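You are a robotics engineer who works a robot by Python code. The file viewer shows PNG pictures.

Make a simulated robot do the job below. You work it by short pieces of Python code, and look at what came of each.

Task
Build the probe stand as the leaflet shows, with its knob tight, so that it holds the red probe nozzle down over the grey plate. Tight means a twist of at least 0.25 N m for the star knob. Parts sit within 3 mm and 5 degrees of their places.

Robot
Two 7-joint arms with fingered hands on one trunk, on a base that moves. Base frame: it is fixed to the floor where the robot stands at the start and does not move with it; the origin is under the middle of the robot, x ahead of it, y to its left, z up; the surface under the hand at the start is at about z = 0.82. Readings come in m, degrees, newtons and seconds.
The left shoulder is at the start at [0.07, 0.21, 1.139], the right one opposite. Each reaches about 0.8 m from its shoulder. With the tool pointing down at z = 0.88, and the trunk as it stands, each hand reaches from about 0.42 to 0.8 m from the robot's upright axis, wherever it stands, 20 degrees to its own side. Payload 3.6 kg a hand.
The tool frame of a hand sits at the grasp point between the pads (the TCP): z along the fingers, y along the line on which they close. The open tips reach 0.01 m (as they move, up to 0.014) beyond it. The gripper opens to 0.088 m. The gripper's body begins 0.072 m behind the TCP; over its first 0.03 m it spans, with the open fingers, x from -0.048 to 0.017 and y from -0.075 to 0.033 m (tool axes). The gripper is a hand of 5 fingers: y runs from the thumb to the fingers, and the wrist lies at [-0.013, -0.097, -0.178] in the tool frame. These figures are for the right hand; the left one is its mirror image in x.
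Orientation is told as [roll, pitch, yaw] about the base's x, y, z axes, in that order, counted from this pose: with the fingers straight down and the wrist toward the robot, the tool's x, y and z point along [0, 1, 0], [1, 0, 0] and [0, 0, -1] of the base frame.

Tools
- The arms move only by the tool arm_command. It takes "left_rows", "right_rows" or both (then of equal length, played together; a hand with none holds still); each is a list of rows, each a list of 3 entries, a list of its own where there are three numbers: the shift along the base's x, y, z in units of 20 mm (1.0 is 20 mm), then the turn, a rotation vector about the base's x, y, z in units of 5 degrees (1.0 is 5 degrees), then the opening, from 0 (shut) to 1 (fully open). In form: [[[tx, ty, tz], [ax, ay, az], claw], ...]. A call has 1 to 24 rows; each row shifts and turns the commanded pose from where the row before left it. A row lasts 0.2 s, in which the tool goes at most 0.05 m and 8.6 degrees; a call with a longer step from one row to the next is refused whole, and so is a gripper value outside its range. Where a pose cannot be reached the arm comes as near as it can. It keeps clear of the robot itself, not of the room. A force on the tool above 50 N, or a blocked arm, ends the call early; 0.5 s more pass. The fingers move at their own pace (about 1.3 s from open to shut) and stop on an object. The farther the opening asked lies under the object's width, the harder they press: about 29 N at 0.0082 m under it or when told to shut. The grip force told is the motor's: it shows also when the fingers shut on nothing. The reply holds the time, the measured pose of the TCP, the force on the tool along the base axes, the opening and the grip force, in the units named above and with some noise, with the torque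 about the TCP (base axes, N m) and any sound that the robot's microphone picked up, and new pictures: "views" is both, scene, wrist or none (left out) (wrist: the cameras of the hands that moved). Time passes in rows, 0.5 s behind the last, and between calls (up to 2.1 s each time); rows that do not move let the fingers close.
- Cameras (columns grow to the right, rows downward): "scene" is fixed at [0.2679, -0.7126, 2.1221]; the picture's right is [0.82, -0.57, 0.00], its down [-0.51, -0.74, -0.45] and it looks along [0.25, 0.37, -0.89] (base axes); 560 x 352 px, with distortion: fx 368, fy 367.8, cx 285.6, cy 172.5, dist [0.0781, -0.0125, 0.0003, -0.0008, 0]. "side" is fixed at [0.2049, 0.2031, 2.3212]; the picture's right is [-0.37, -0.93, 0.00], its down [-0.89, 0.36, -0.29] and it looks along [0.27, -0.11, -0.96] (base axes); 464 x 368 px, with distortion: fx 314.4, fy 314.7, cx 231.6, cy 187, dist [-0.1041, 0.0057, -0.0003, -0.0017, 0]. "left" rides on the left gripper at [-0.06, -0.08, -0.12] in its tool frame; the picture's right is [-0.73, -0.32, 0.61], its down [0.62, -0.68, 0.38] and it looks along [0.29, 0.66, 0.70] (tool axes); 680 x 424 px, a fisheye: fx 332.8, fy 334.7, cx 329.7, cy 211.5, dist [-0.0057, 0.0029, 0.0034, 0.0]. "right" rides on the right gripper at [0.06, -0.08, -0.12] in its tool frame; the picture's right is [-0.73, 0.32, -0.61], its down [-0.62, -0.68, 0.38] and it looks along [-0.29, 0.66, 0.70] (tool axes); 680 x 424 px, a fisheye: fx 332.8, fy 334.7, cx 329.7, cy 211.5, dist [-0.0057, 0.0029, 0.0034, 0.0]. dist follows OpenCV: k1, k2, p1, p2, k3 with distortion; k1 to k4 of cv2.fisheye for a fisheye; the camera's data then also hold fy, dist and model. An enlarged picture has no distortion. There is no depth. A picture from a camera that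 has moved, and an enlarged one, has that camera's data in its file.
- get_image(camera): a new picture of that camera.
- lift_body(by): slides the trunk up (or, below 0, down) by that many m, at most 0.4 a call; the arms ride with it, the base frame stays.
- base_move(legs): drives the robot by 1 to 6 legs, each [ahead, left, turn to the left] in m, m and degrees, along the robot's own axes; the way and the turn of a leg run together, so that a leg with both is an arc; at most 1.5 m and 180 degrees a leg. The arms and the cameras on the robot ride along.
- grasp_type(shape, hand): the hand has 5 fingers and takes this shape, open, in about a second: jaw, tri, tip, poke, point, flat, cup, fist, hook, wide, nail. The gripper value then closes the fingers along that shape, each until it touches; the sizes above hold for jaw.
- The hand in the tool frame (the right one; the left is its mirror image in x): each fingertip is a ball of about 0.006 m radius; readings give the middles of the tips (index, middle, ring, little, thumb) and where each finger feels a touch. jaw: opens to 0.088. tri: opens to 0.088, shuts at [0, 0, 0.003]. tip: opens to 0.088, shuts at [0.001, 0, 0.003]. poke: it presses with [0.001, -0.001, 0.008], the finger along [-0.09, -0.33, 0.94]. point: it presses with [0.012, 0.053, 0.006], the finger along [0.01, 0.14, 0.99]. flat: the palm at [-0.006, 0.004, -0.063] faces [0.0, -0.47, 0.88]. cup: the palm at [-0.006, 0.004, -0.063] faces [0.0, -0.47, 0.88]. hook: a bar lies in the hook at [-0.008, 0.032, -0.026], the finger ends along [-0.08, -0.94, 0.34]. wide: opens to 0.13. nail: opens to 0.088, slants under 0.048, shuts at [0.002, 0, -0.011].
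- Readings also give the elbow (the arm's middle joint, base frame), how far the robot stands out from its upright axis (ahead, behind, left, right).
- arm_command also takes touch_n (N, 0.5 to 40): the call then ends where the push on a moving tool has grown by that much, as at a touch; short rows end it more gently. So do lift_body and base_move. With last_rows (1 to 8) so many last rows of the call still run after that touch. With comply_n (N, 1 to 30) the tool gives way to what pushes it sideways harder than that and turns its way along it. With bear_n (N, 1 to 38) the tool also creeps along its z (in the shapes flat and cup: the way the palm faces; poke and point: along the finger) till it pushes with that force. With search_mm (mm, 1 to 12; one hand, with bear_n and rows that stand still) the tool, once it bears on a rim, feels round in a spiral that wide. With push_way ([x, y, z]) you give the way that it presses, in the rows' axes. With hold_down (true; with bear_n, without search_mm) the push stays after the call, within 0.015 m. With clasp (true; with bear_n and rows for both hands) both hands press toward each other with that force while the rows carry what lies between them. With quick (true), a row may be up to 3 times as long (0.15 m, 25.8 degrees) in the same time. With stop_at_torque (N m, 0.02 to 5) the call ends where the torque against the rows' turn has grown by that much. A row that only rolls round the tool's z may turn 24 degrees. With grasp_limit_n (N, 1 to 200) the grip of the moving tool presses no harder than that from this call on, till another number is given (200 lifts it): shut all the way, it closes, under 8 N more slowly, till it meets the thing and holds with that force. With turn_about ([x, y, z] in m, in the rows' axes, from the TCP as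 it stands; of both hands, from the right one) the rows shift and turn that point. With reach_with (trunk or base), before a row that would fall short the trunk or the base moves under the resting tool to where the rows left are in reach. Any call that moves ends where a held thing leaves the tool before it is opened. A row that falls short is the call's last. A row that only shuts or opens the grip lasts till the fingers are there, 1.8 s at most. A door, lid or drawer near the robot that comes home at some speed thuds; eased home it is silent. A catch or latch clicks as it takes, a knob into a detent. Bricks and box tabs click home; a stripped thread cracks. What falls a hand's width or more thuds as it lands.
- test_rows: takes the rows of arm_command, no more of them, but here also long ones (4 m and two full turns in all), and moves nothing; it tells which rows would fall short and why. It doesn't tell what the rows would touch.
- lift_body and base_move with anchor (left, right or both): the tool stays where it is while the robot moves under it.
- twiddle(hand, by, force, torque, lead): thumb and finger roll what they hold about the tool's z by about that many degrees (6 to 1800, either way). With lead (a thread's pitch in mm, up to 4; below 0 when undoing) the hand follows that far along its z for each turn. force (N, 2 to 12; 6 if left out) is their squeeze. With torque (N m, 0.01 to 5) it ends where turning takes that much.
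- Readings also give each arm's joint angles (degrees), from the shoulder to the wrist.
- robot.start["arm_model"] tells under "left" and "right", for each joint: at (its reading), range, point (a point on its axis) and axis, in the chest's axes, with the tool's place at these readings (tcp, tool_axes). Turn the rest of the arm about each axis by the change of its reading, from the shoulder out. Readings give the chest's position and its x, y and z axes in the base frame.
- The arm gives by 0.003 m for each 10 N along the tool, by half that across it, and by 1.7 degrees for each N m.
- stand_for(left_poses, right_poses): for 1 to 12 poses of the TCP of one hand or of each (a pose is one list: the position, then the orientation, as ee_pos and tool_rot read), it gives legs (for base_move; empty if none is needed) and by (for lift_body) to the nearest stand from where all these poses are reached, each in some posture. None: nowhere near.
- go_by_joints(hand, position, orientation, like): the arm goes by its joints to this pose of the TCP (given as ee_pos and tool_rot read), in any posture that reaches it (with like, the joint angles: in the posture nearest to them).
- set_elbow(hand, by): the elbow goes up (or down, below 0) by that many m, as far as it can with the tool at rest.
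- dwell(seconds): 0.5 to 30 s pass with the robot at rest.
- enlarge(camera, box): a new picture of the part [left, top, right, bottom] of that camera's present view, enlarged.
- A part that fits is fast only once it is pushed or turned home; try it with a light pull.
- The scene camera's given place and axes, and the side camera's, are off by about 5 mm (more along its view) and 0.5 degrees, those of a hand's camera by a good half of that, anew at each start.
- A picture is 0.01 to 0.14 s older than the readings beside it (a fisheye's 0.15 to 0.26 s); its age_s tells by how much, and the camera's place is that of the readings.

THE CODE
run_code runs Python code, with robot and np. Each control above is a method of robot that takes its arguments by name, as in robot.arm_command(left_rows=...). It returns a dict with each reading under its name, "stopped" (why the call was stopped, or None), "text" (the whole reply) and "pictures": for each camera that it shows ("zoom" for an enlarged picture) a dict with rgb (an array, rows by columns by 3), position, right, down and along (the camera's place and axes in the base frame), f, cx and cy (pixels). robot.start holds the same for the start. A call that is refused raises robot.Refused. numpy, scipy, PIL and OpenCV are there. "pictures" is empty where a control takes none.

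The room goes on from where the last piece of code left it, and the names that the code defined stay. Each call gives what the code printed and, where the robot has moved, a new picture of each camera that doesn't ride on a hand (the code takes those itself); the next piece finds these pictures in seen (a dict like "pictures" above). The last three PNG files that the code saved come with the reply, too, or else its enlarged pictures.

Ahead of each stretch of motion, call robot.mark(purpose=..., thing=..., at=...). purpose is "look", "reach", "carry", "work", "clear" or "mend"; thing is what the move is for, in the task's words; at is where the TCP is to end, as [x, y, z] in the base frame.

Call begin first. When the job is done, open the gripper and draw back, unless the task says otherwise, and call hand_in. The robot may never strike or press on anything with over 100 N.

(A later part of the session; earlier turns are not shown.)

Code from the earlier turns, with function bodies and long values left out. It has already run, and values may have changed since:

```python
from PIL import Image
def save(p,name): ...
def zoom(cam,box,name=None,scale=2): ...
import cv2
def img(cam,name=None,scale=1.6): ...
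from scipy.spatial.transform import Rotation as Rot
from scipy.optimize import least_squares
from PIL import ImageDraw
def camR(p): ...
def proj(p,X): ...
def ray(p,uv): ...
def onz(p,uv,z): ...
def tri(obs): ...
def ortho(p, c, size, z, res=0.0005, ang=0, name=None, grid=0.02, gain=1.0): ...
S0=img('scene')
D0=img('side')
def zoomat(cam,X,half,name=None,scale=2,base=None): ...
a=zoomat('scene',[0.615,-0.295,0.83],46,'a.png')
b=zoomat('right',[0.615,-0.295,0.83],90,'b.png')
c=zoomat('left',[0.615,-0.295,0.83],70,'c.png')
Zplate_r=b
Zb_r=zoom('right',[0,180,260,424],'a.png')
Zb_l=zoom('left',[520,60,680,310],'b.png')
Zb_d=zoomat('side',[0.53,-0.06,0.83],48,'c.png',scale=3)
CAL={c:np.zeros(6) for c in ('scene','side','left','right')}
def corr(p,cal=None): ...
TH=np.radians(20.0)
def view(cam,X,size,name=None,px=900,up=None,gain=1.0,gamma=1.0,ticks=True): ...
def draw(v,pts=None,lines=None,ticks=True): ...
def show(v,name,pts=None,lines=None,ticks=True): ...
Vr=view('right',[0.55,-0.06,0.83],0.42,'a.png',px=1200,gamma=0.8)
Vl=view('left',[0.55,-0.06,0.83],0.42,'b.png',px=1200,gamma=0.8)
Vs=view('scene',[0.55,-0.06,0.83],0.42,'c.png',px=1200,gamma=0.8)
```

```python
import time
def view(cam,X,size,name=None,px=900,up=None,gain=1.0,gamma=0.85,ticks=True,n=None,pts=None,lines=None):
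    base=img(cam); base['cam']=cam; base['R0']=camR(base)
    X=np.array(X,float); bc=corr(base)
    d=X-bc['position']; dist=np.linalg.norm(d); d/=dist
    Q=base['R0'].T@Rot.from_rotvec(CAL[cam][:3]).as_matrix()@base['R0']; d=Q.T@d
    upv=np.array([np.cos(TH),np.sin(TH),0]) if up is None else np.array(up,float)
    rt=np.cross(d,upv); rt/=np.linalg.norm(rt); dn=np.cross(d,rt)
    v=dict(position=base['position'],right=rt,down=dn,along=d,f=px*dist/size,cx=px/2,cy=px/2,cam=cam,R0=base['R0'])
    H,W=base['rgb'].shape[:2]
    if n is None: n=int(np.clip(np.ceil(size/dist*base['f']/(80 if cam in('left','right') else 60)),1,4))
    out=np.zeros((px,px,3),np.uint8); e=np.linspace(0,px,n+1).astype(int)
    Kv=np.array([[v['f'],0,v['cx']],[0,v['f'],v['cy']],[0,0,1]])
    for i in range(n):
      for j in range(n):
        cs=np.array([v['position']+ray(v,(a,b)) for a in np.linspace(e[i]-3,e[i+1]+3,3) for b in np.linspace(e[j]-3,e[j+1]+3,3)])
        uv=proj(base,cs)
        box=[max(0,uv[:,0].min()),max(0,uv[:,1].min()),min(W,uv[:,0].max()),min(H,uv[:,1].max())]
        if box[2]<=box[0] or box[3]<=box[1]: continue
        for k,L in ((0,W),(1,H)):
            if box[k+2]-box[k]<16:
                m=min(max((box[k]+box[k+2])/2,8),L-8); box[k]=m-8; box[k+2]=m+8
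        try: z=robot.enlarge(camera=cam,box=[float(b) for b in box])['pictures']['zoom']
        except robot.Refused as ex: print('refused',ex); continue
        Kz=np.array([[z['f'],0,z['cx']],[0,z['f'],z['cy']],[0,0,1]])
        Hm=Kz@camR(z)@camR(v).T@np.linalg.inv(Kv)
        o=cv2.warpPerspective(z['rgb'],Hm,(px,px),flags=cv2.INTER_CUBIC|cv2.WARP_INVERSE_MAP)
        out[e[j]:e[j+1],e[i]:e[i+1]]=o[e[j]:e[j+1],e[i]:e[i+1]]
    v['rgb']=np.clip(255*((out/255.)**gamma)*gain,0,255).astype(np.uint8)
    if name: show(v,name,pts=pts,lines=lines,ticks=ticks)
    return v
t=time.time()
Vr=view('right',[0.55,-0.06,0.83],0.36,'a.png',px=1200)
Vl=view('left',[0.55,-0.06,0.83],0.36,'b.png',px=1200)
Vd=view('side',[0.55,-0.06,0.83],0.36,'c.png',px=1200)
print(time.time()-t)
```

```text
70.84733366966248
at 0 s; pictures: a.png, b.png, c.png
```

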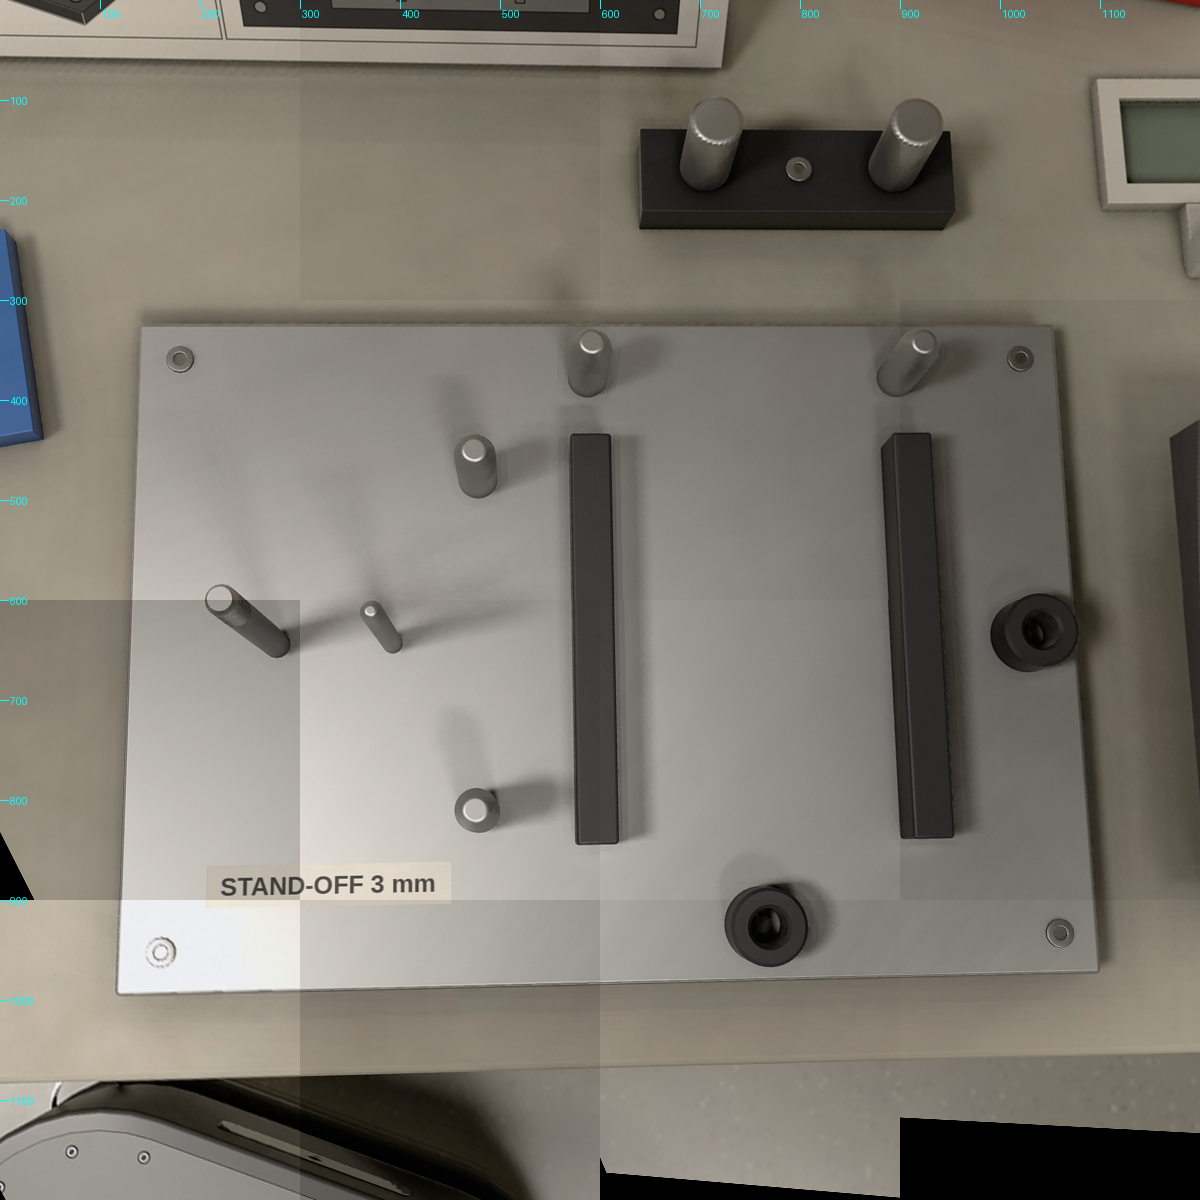

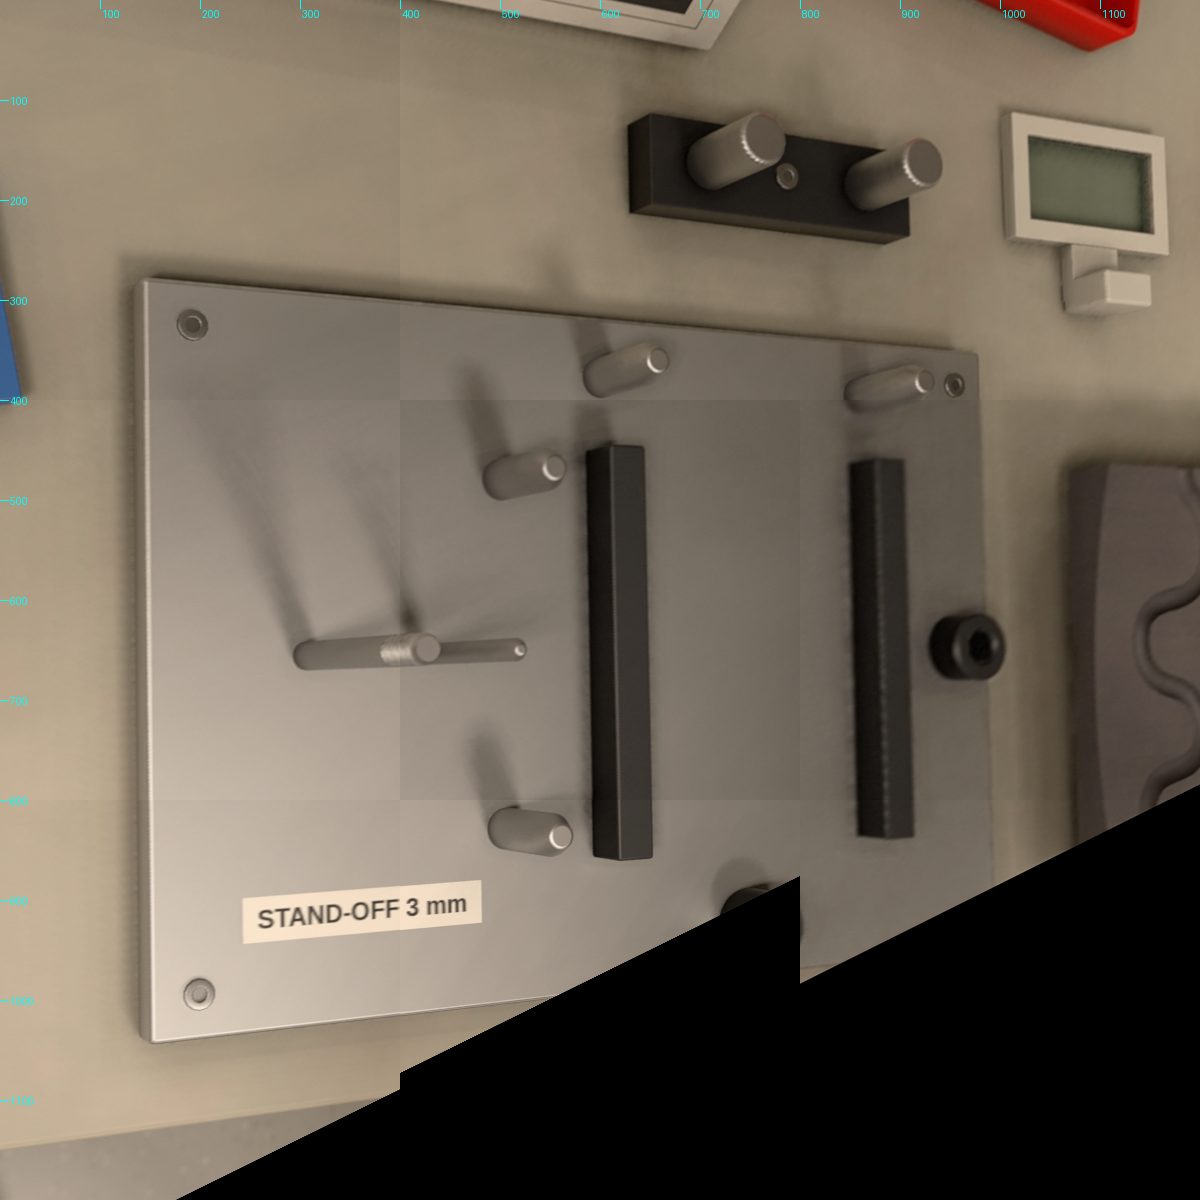

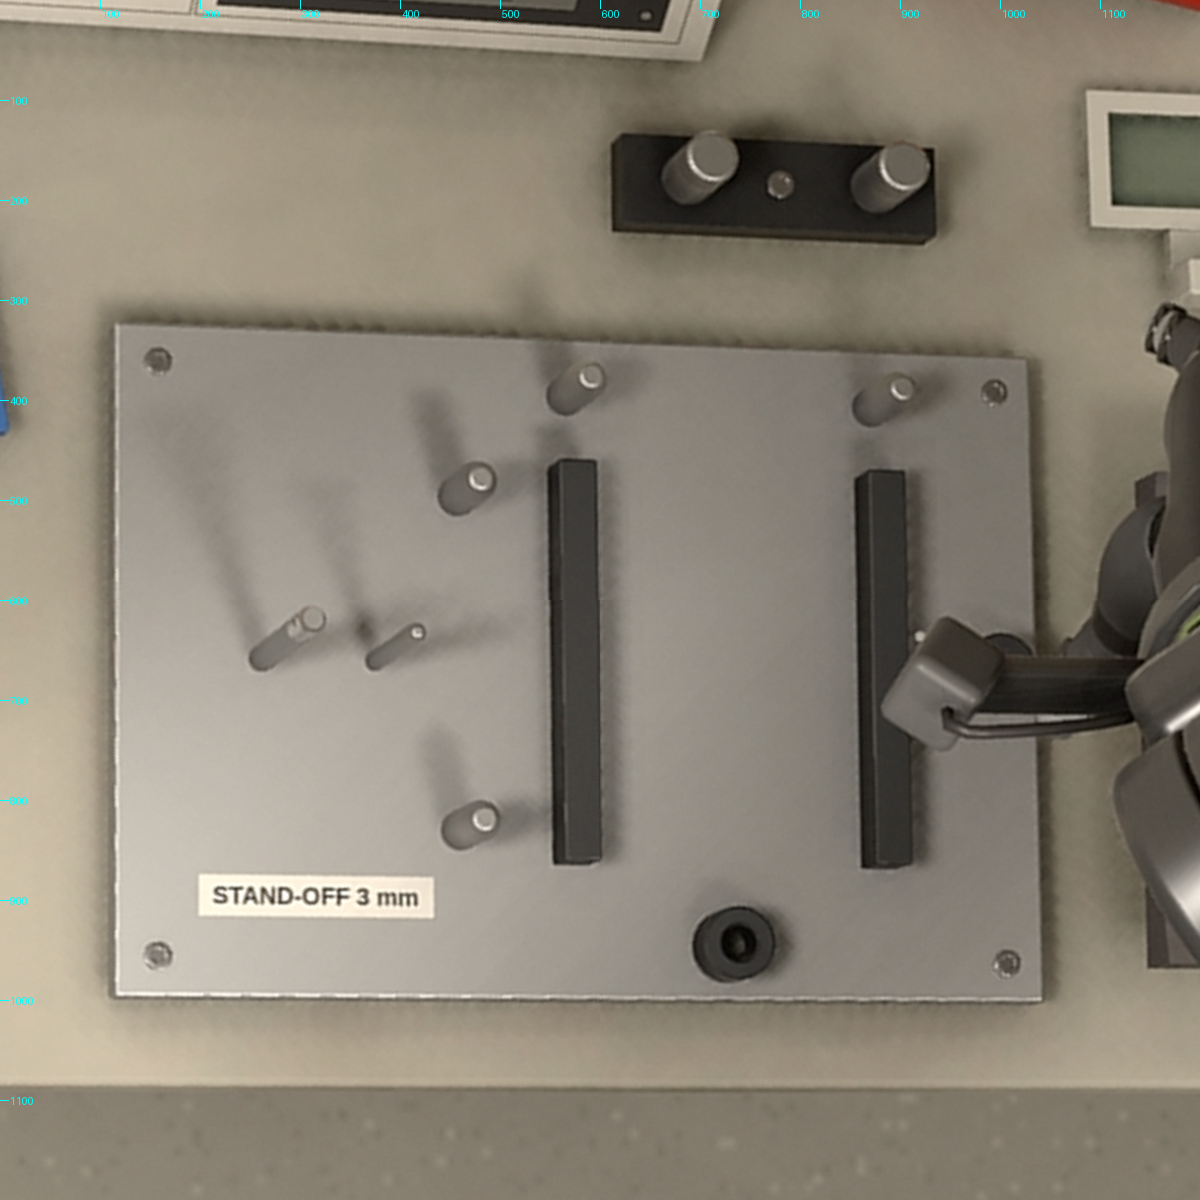

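```python
Vs=view('scene',[0.58,-0.17,0.83],0.48,'a.png',px=1200)
Vs2=view('scene',[0.78,-0.6,0.83],0.40,'b.png',px=1200)
Vd2=view('side',[0.78,-0.6,0.83],0.40,'c.png',px=1200)
```

```text
at 0 s; pictures: a.png, b.png, c.png
```

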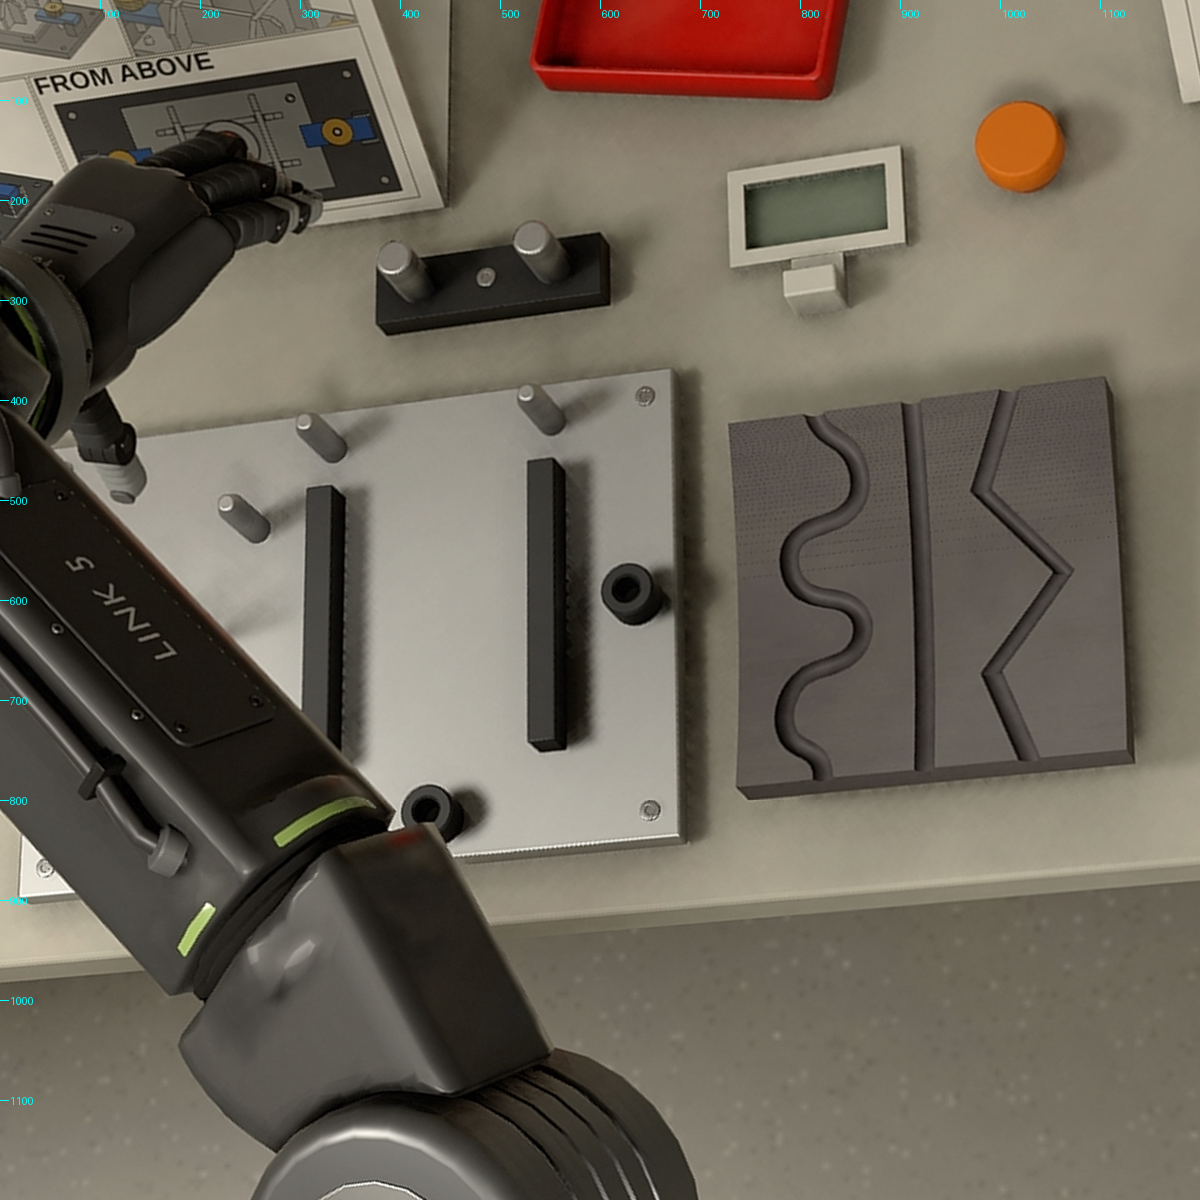

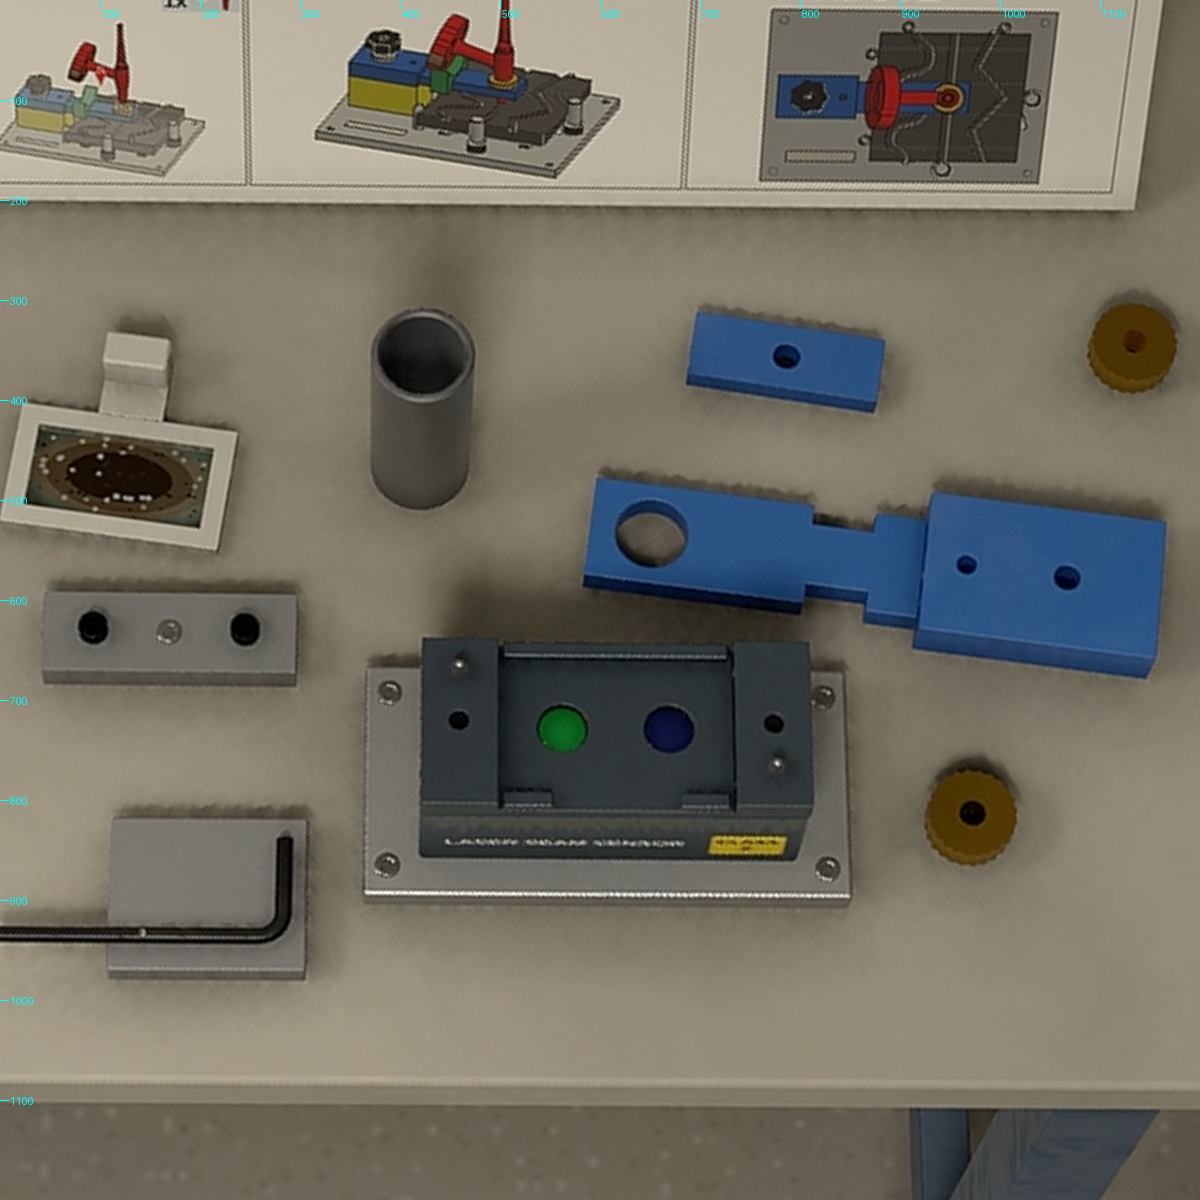

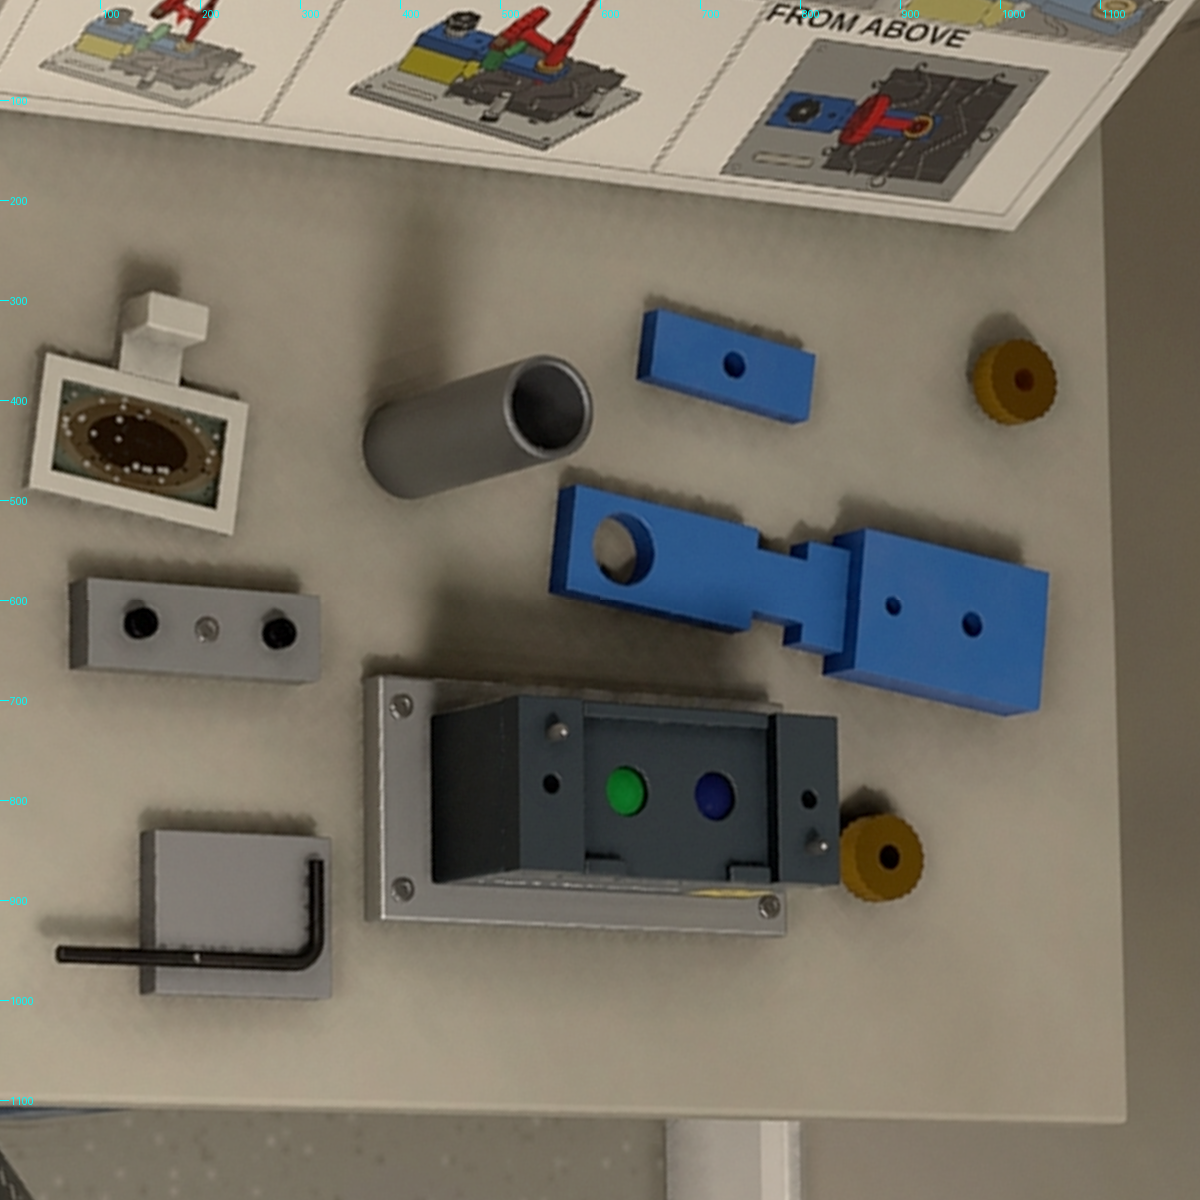

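```python
Vs3=view('scene',[0.36,0.66,0.83],0.48,'a.png',px=1200)
Vd3=view('side',[0.42,0.73,0.83],0.60,'b.png',px=1200)
Vl3=view('left',[0.49,0.20,0.84],0.22,'c.png',px=1100)
```

```text
at 0 s; pictures: a.png, b.png, c.png
```

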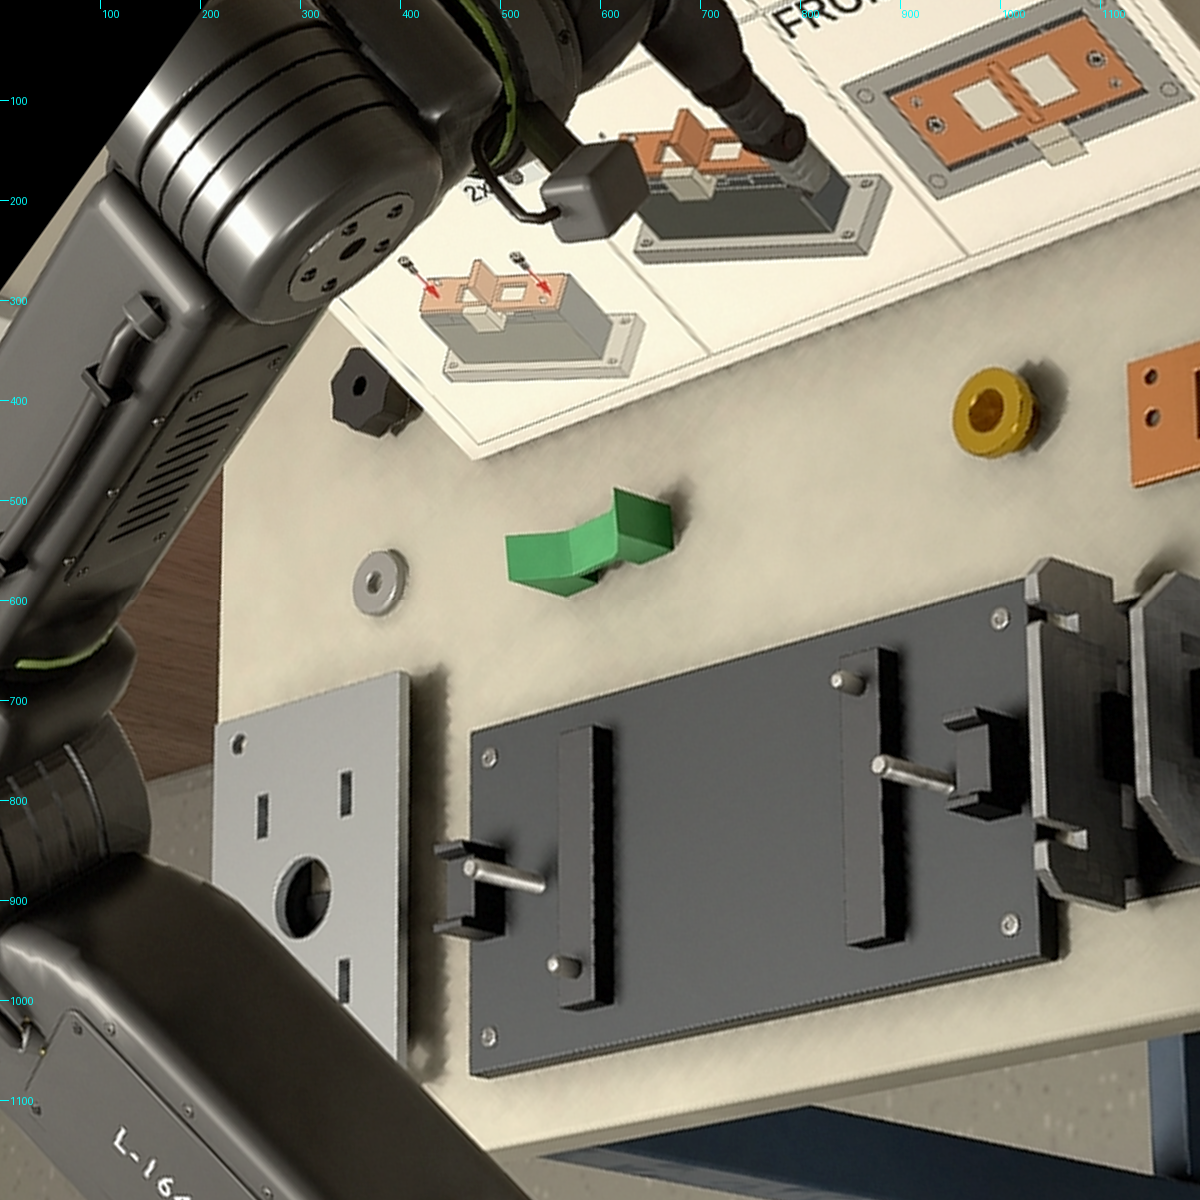

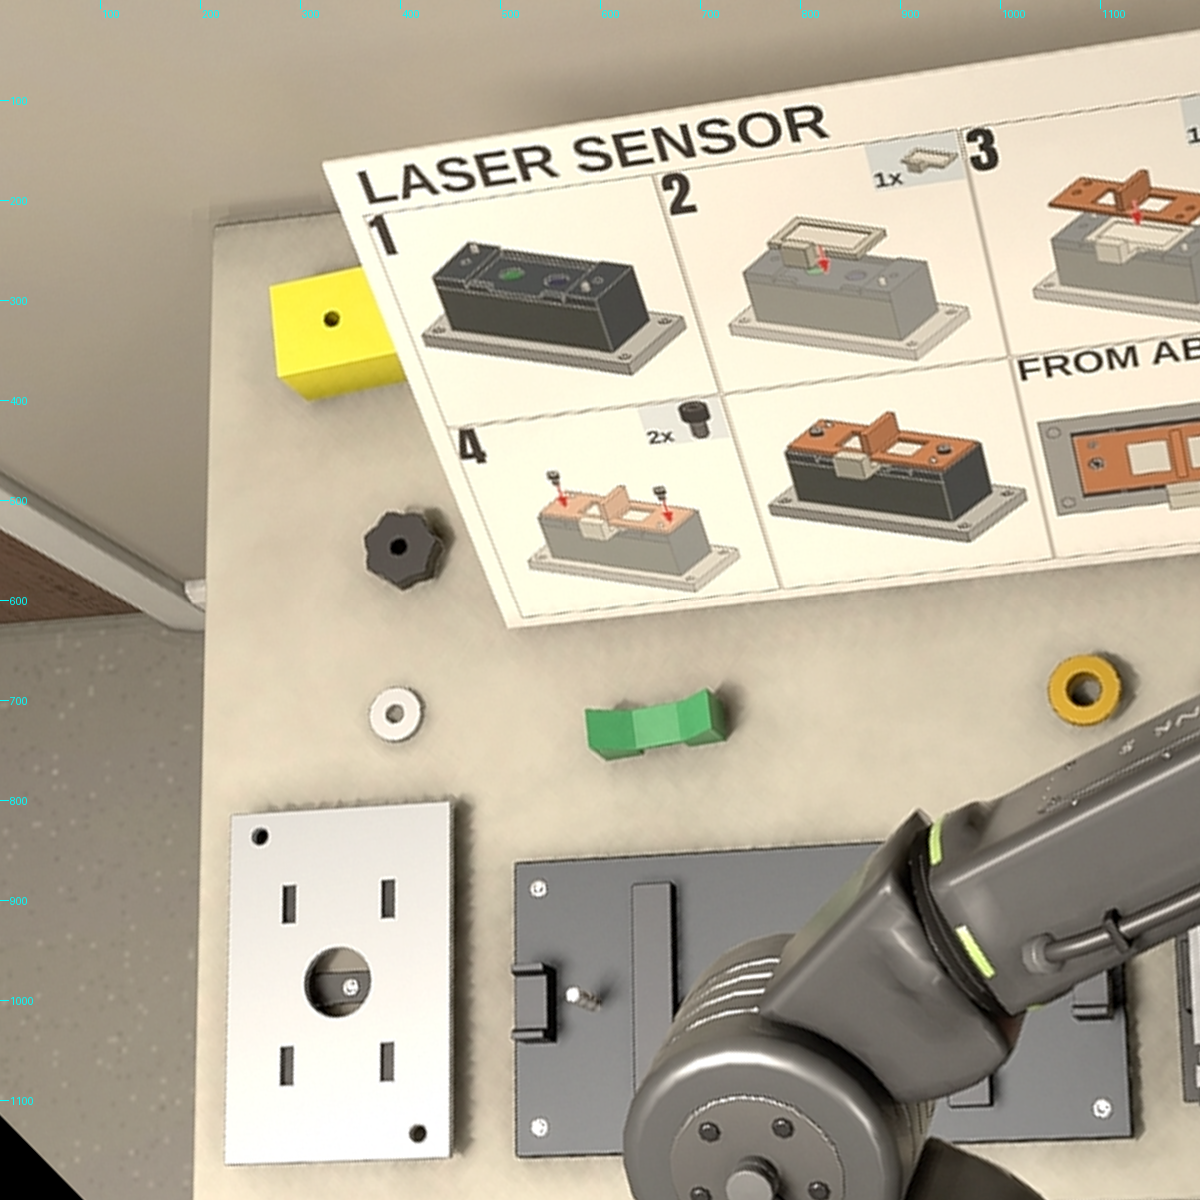

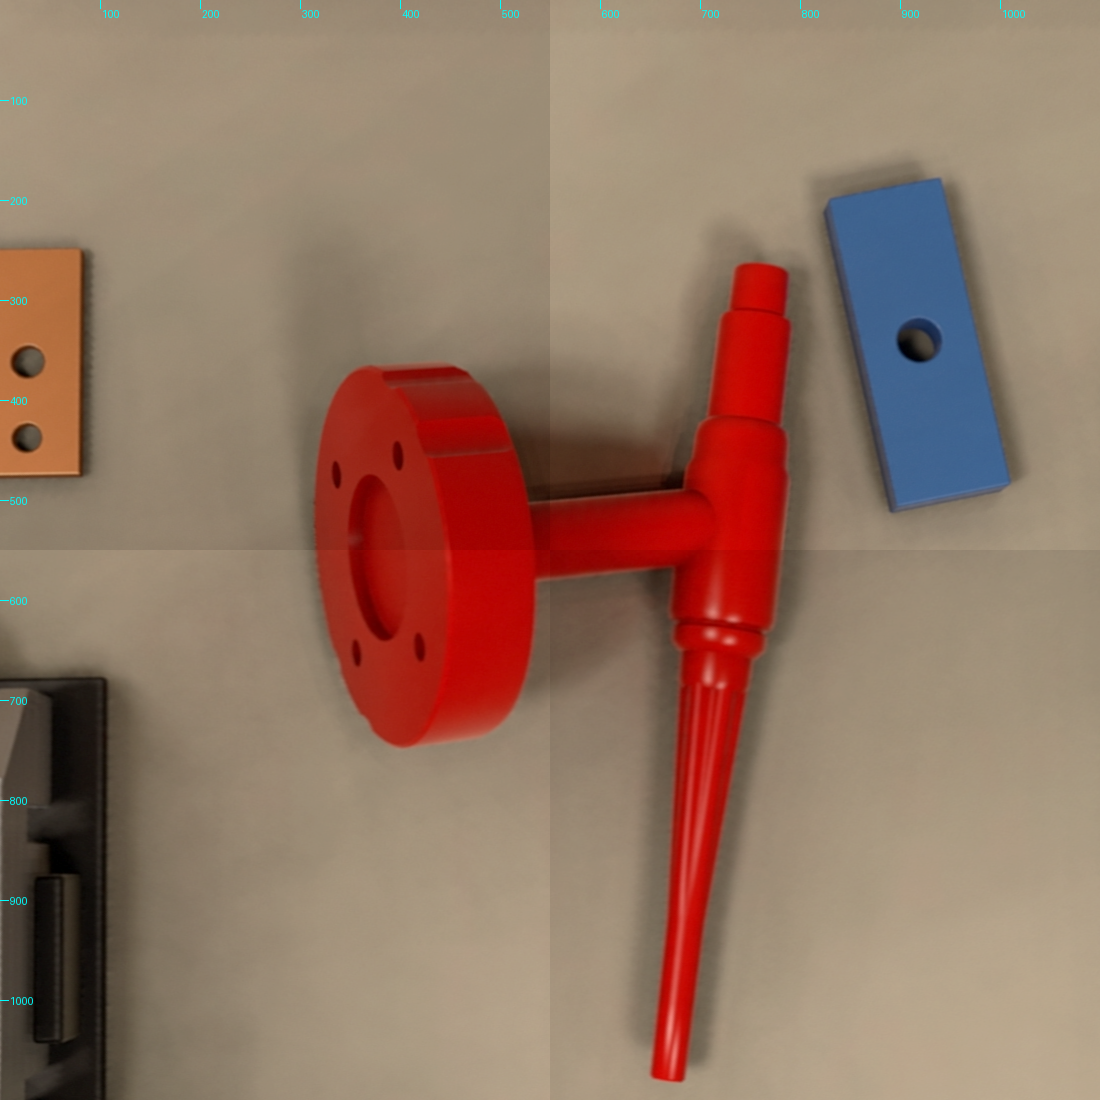

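```python
OBS=[]  # (view, name, uv)
def add(v,**kw):
    for k,uv in kw.items(): OBS.append((v,k,np.array(uv,float)))
add(Vr,FL=(180,359),FR=(1020,358),NL=(160,952),NR=(1060,933),P1=(592,342),P2=(924,342),P3=(474,450),P4=(475,810),stud=(219,599),dowel=(370,611),HS=(798,168),LP1=(716,119),LP2=(916,121),SK1=(770,927),SK2=(1041,630),
    r1a=(571,434),r1b=(610,434),r1c=(577,843),r1d=(618,843),r2a=(893,433),r2b=(930,433),r2c=(914,836),r2d=(954,836))
add(Vl,FL=(192,324),FR=(954,385),NL=(199,994),P1=(657,360),P2=(925,381),P3=(553,467),P4=(561,836),stud=(426,648),dowel=(520,650),HS=(787,176),LP1=(765,137),LP2=(923,162),SK2=(980,647),
    r1a=(611,446),r1b=(643,446),r1c=(619,858),r1d=(652,857),r2a=(877,459),r2b=(903,460),r2c=(886,837),r2d=(913,836))
add(Vd,FL=(158,360),FR=(994,392),NL=(158,955),NR=(1006,963),P1=(592,376),P2=(903,387),P3=(481,478),P4=(484,819),stud=(313,619),dowel=(418,632),HS=(780,185),LP1=(714,155),LP2=(904,164),SK1=(739,943),
    r1a=(559,460),r1b=(597,461),r1c=(563,858),r1d=(602,858),r2a=(868,470),r2b=(905,471),r2c=(876,864),r2d=(914,864))
add(Vs,FR=(645,396),NR=(650,810),NL=(44,868),P1=(304,422),P2=(526,392),P3=(227,502),HS=(486,277),LP1=(396,258),LP2=(532,238),SK1=(427,810),SK2=(627,588),r2a=(528,460),r2b=(553,458),r2c=(528,742),r2d=(555,740),
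    gFL=(729,423),gNL=(737,787),gNR=(1127,750),gNLb=(748,800))
Zplate_r['cam']='right'; Zplate_r['R0']=camR(Zplate_r)
add(Zplate_r,gFL=(543/2-.25,192/2-.25),gNL=(427/2-.25,1055/2-.25),gNR=(1084/2-.25,1050/2-.25),gNLb=(380/2-.25,1048/2-.25),FR=(324/2-.25,45/2-.25),NR=(133/2-.25,1031/2-.25))
add(Vs2,lFL=(389,692),lNL=(386,864),lNR=(828,868),HS2=(168,631),aS=(967,564),aH=(1067,577),aB=(651,532),aFR=(1166,522),aNR=(1156,658),aFL=(932,492),aNL=(921,628),aTF=(598,476),aTN=(585,575),n1=(1135,341),n2=(972,812))
add(Vd2,lFL=(401,706),lNL=(402,889),lNR=(769,906),HS2=(206,629),aS=(893,605),aH=(972,624),aB=(624,549),aFR=(1049,573),aNR=(1040,709),aFL=(866,528),aNL=(854,670),aTF=(574,485),aTN=(564,591),n1=(1024,379),n2=(889,857))
add(Vs3,dFL=(488,757),dNL=(488,1036),dNR=(1009,924),knob=(359,386),washer=(374,583),bush=(986,410))
add(Vd3,dFL=(538,888),dNL=(539,1127),dNR=(1102,1108),knob=(398,547),washer=(395,714),bush=(1084,688))
PT={}
def toB(X):
    X=np.array(X,float); c,s=np.cos(TH),np.sin(TH); return np.stack([c*X[...,0]+s*X[...,1],-s*X[...,0]+c*X[...,1],X[...,2]],-1)
def toW(U):
    U=np.array(U,float); c,s=np.cos(TH),np.sin(TH); return np.stack([c*U[...,0]-s*U[...,1],s*U[...,0]+c*U[...,1],U[...,2]],-1)
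EXTRA=[]  # functions of points dict -> residual
def snapkey(v): return (v['cam'],tuple(np.round(v['position'],4)),tuple(np.round(v['R0'][0],4)))
def BA(verbose=True,sp=0.0004,sr=0.08):
    global SNAP
    cams=list(CAL); from collections import Counter
    cnt=Counter((n,snapkey(v)) for v,n,_ in OBS); c2=Counter(n for n,_ in cnt)
    names=[n for n in c2 if c2[n]>=2]; obs=[o for o in OBS if o[1] in names]
    snaps=sorted({snapkey(v) for v,_,_ in obs if v['cam'] in('left','right')})
    X0=[PT[n] if n in PT else tri([(corr(v),uv) for v,m,uv in obs if m==n])[0] for n in names]
    x0=np.r_[np.concatenate([CAL[c] for c in cams]),np.zeros(6*len(snaps)),np.ravel(X0)]
    groups={}
    for v,n,uv in obs: groups.setdefault(id(v),[v,[],[]]); groups[id(v)][1].append(names.index(n)); groups[id(v)][2].append(uv)
    no=24+6*len(snaps)
    def f(x,ret=False):
        P=x[no:].reshape(-1,3); r=[]; info=[]
        for v,idx,uv in groups.values():
            c=x[6*cams.index(v['cam']):][:6].copy()
            if v['cam'] in('left','right'): c+=x[24+6*snaps.index(snapkey(v)):][:6]
            q=corr(v,{v['cam']:c}); e=proj(q,P[idx])-np.array(uv)
            dist=np.linalg.norm(P[idx]-q['position'],axis=1)[:,None]; em=e*dist/v['f']
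            sig=0.0001+0.0003*dist
            r.append((em/sig).ravel()); info+=[(v['cam'],names[i],m*1000) for i,m in zip(idx,em)]
        if ret: return info
        for i,c in enumerate(cams):
            h=c in('left','right'); r.append(x[6*i:6*i+3]/np.radians(0.25 if h else 0.5)); r.append(x[6*i+3:6*i+6]/(0.0025 if h else 0.006))
        s=x[24:no].reshape(-1,6); r.append((s[:,:3]/np.radians(sr)).ravel()); r.append((s[:,3:]/sp).ravel())
        D=dict(zip(names,P))
        for g in EXTRA: r.append(np.atleast_1d(g(D)))
        return np.concatenate(r)
    s=least_squares(f,x0,loss='soft_l1',x_scale=0.001)
    for i,c in enumerate(cams): CAL[c]=s.x[6*i:6*i+6].copy()
    SNAP={k:s.x[24+6*i:30+6*i] for i,k in enumerate(snaps)}
    PT.update(dict(zip(names,s.x[no:].reshape(-1,3))))
    if verbose:
        for c in cams: print(c,np.degrees(CAL[c][:3]).round(2),(CAL[c][3:]*1000).round(1))
        info=f(s.x,True); print('rms mm',np.sqrt(np.mean([m@m for _,_,m in info])))
        for c,n,m in info:
            if np.linalg.norm(m)>0.9: print('  big',c,n,m.round(1))
EXTRA.append(lambda D:np.array([D[k][2]-D['FL'][2] for k in('FR','NL','NR')]+[D[k][2]-D['P1'][2] for k in('P2','P3','P4')])/0.0003)
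EXTRA.append(lambda D:np.array([D[k][2]-D['FL'][2] for k in('lFL','lNL','lNR','dFL','dNL','dNR')])/0.0015)
BA()
for n in PT: print(n,toB(PT[n]))
```

```text
scene [ 0.15 -0.3  -0.49] [ 4.5  0.4 -2.7]
side [ 0.32  0.01 -0.34] [-0.4  0.5  4.1]
left [ 0.12 -0.18  0.29] [0.7 0.7 2.3]
right [ 0.   -0.05  0.14] [ 0.9 -0.3 -3.9]
rms mm 0.26846761836251987
  big scene LP1 [-0.9 -0.7]
FL [ 0.5681 -0.1148  0.8348]
FR [ 0.5721 -0.3735  0.8348]
NL [ 0.3927 -0.1175  0.8349]
NR [ 0.3971 -0.3764  0.8348]
P1 [ 0.5637 -0.2385  0.8672]
P2 [ 0.5653 -0.3342  0.8673]
P3 [ 0.5317 -0.2054  0.8671]
P4 [ 0.4318 -0.2071  0.8672]
stud [ 0.4809 -0.1469  0.914 ]
dowel [ 0.4812 -0.1809  0.8952]
HS [ 0.6327 -0.3048  0.8373]
LP1 [ 0.6325 -0.2753  0.8679]
LP2 [ 0.6335 -0.3347  0.8673]
SK1 [ 0.3998 -0.2891  0.8486]
SK2 [ 0.4844 -0.3708  0.8486]
r1a [ 0.5413 -0.233   0.8502]
r1b [ 0.542  -0.2447  0.8487]
r1c [ 0.4231 -0.235   0.8499]
r1d [ 0.423  -0.2466  0.8491]
r2a [ 0.543  -0.3288  0.8501]
r2b [ 0.5433 -0.34    0.8493]
r2c [ 0.4248 -0.3308  0.8494]
r2d [ 0.4248 -0.3423  0.8487]
gFL [ 0.5447 -0.4163  0.8612]
gNL [ 0.3961 -0.419   0.8605]
gNR [ 0.3986 -0.5678  0.8602]
gNLb [ 0.3958 -0.4185  0.8427]
lFL [ 0.4962 -0.7579  0.8351]
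lNL [ 0.4367 -0.7587  0.8353]
lNR [ 0.4392 -0.9023  0.8352]
HS2 [ 0.5148 -0.6846  0.8375]
aS [ 0.5447 -0.9492  0.8426]
aH [ 0.5409 -0.9826  0.843 ]
aB [ 0.5558 -0.8438  0.8356]
aFR [ 0.562  -1.0167  0.8426]
aNR [ 0.513  -1.0114  0.8432]
aFL [ 0.5705 -0.9379  0.8427]
aNL [ 0.5213 -0.9333  0.842 ]
aTF [ 0.5766 -0.8259  0.8328]
aTN [ 0.5403 -0.8219  0.8331]
n1 [ 0.6311 -1.0096  0.8385]
n2 [ 0.4583 -0.9492  0.8396]
dFL [0.5015 0.5644 0.8352]
dNL [0.3861 0.5626 0.8348]
dNR [0.3905 0.2938 0.8348]
knob [0.676  0.6371 0.8448]
washer [0.5934 0.6425 0.8285]
bush [0.5858 0.2954 0.8411]
at 0 s; pictures: none, as the robot has not moved
```

```python
d=PT['FR']-PT['FL']+PT['NR']-PT['NL']; TH=np.arctan2(d[1],d[0])+np.pi/2; print(np.degrees(TH))
for n in ['FL','FR','NL','NR','P1','P2','P3','P4','stud','dowel','SK1','SK2','LP1','LP2','gFL','gNL','gNR','gNLb']: print(n,toB(PT[n]))
for p,c in ((S0,'scene'),(D0,'side')): p['cam']=c; p['R0']=camR(p)
Image.fromarray(D0['rgb']).resize((1392,1104),Image.LANCZOS).save('a.png')
Image.fromarray(S0['rgb']).resize((1400,880),Image.LANCZOS).save('b.png')
v=view('left',toW([0.48,-0.46,0.84]),0.22,'c.png',up=[0,0,1],gamma=0.6)
```

```text
20.92066928964811
FL [ 0.5662 -0.1239  0.8348]
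FR [ 0.566  -0.3826  0.8348]
NL [ 0.3908 -0.1238  0.8349]
NR [ 0.391  -0.3827  0.8348]
P1 [ 0.5598 -0.2475  0.8672]
P2 [ 0.5598 -0.3433  0.8673]
P3 [ 0.5283 -0.2139  0.8671]
P4 [ 0.4284 -0.214   0.8672]
stud [ 0.4785 -0.1546  0.914 ]
dowel [ 0.4782 -0.1886  0.8952]
SK1 [ 0.3951 -0.2955  0.8486]
SK2 [ 0.4783 -0.3785  0.8486]
LP1 [ 0.628  -0.2854  0.8679]
LP2 [ 0.6281 -0.3448  0.8673]
gFL [ 0.538  -0.425   0.8612]
gNL [ 0.3893 -0.4253  0.8605]
gNR [ 0.3894 -0.5742  0.8602]
gNLb [ 0.389  -0.4248  0.8427]
at 0 s; pictures: a.png, b.png, c.png
```

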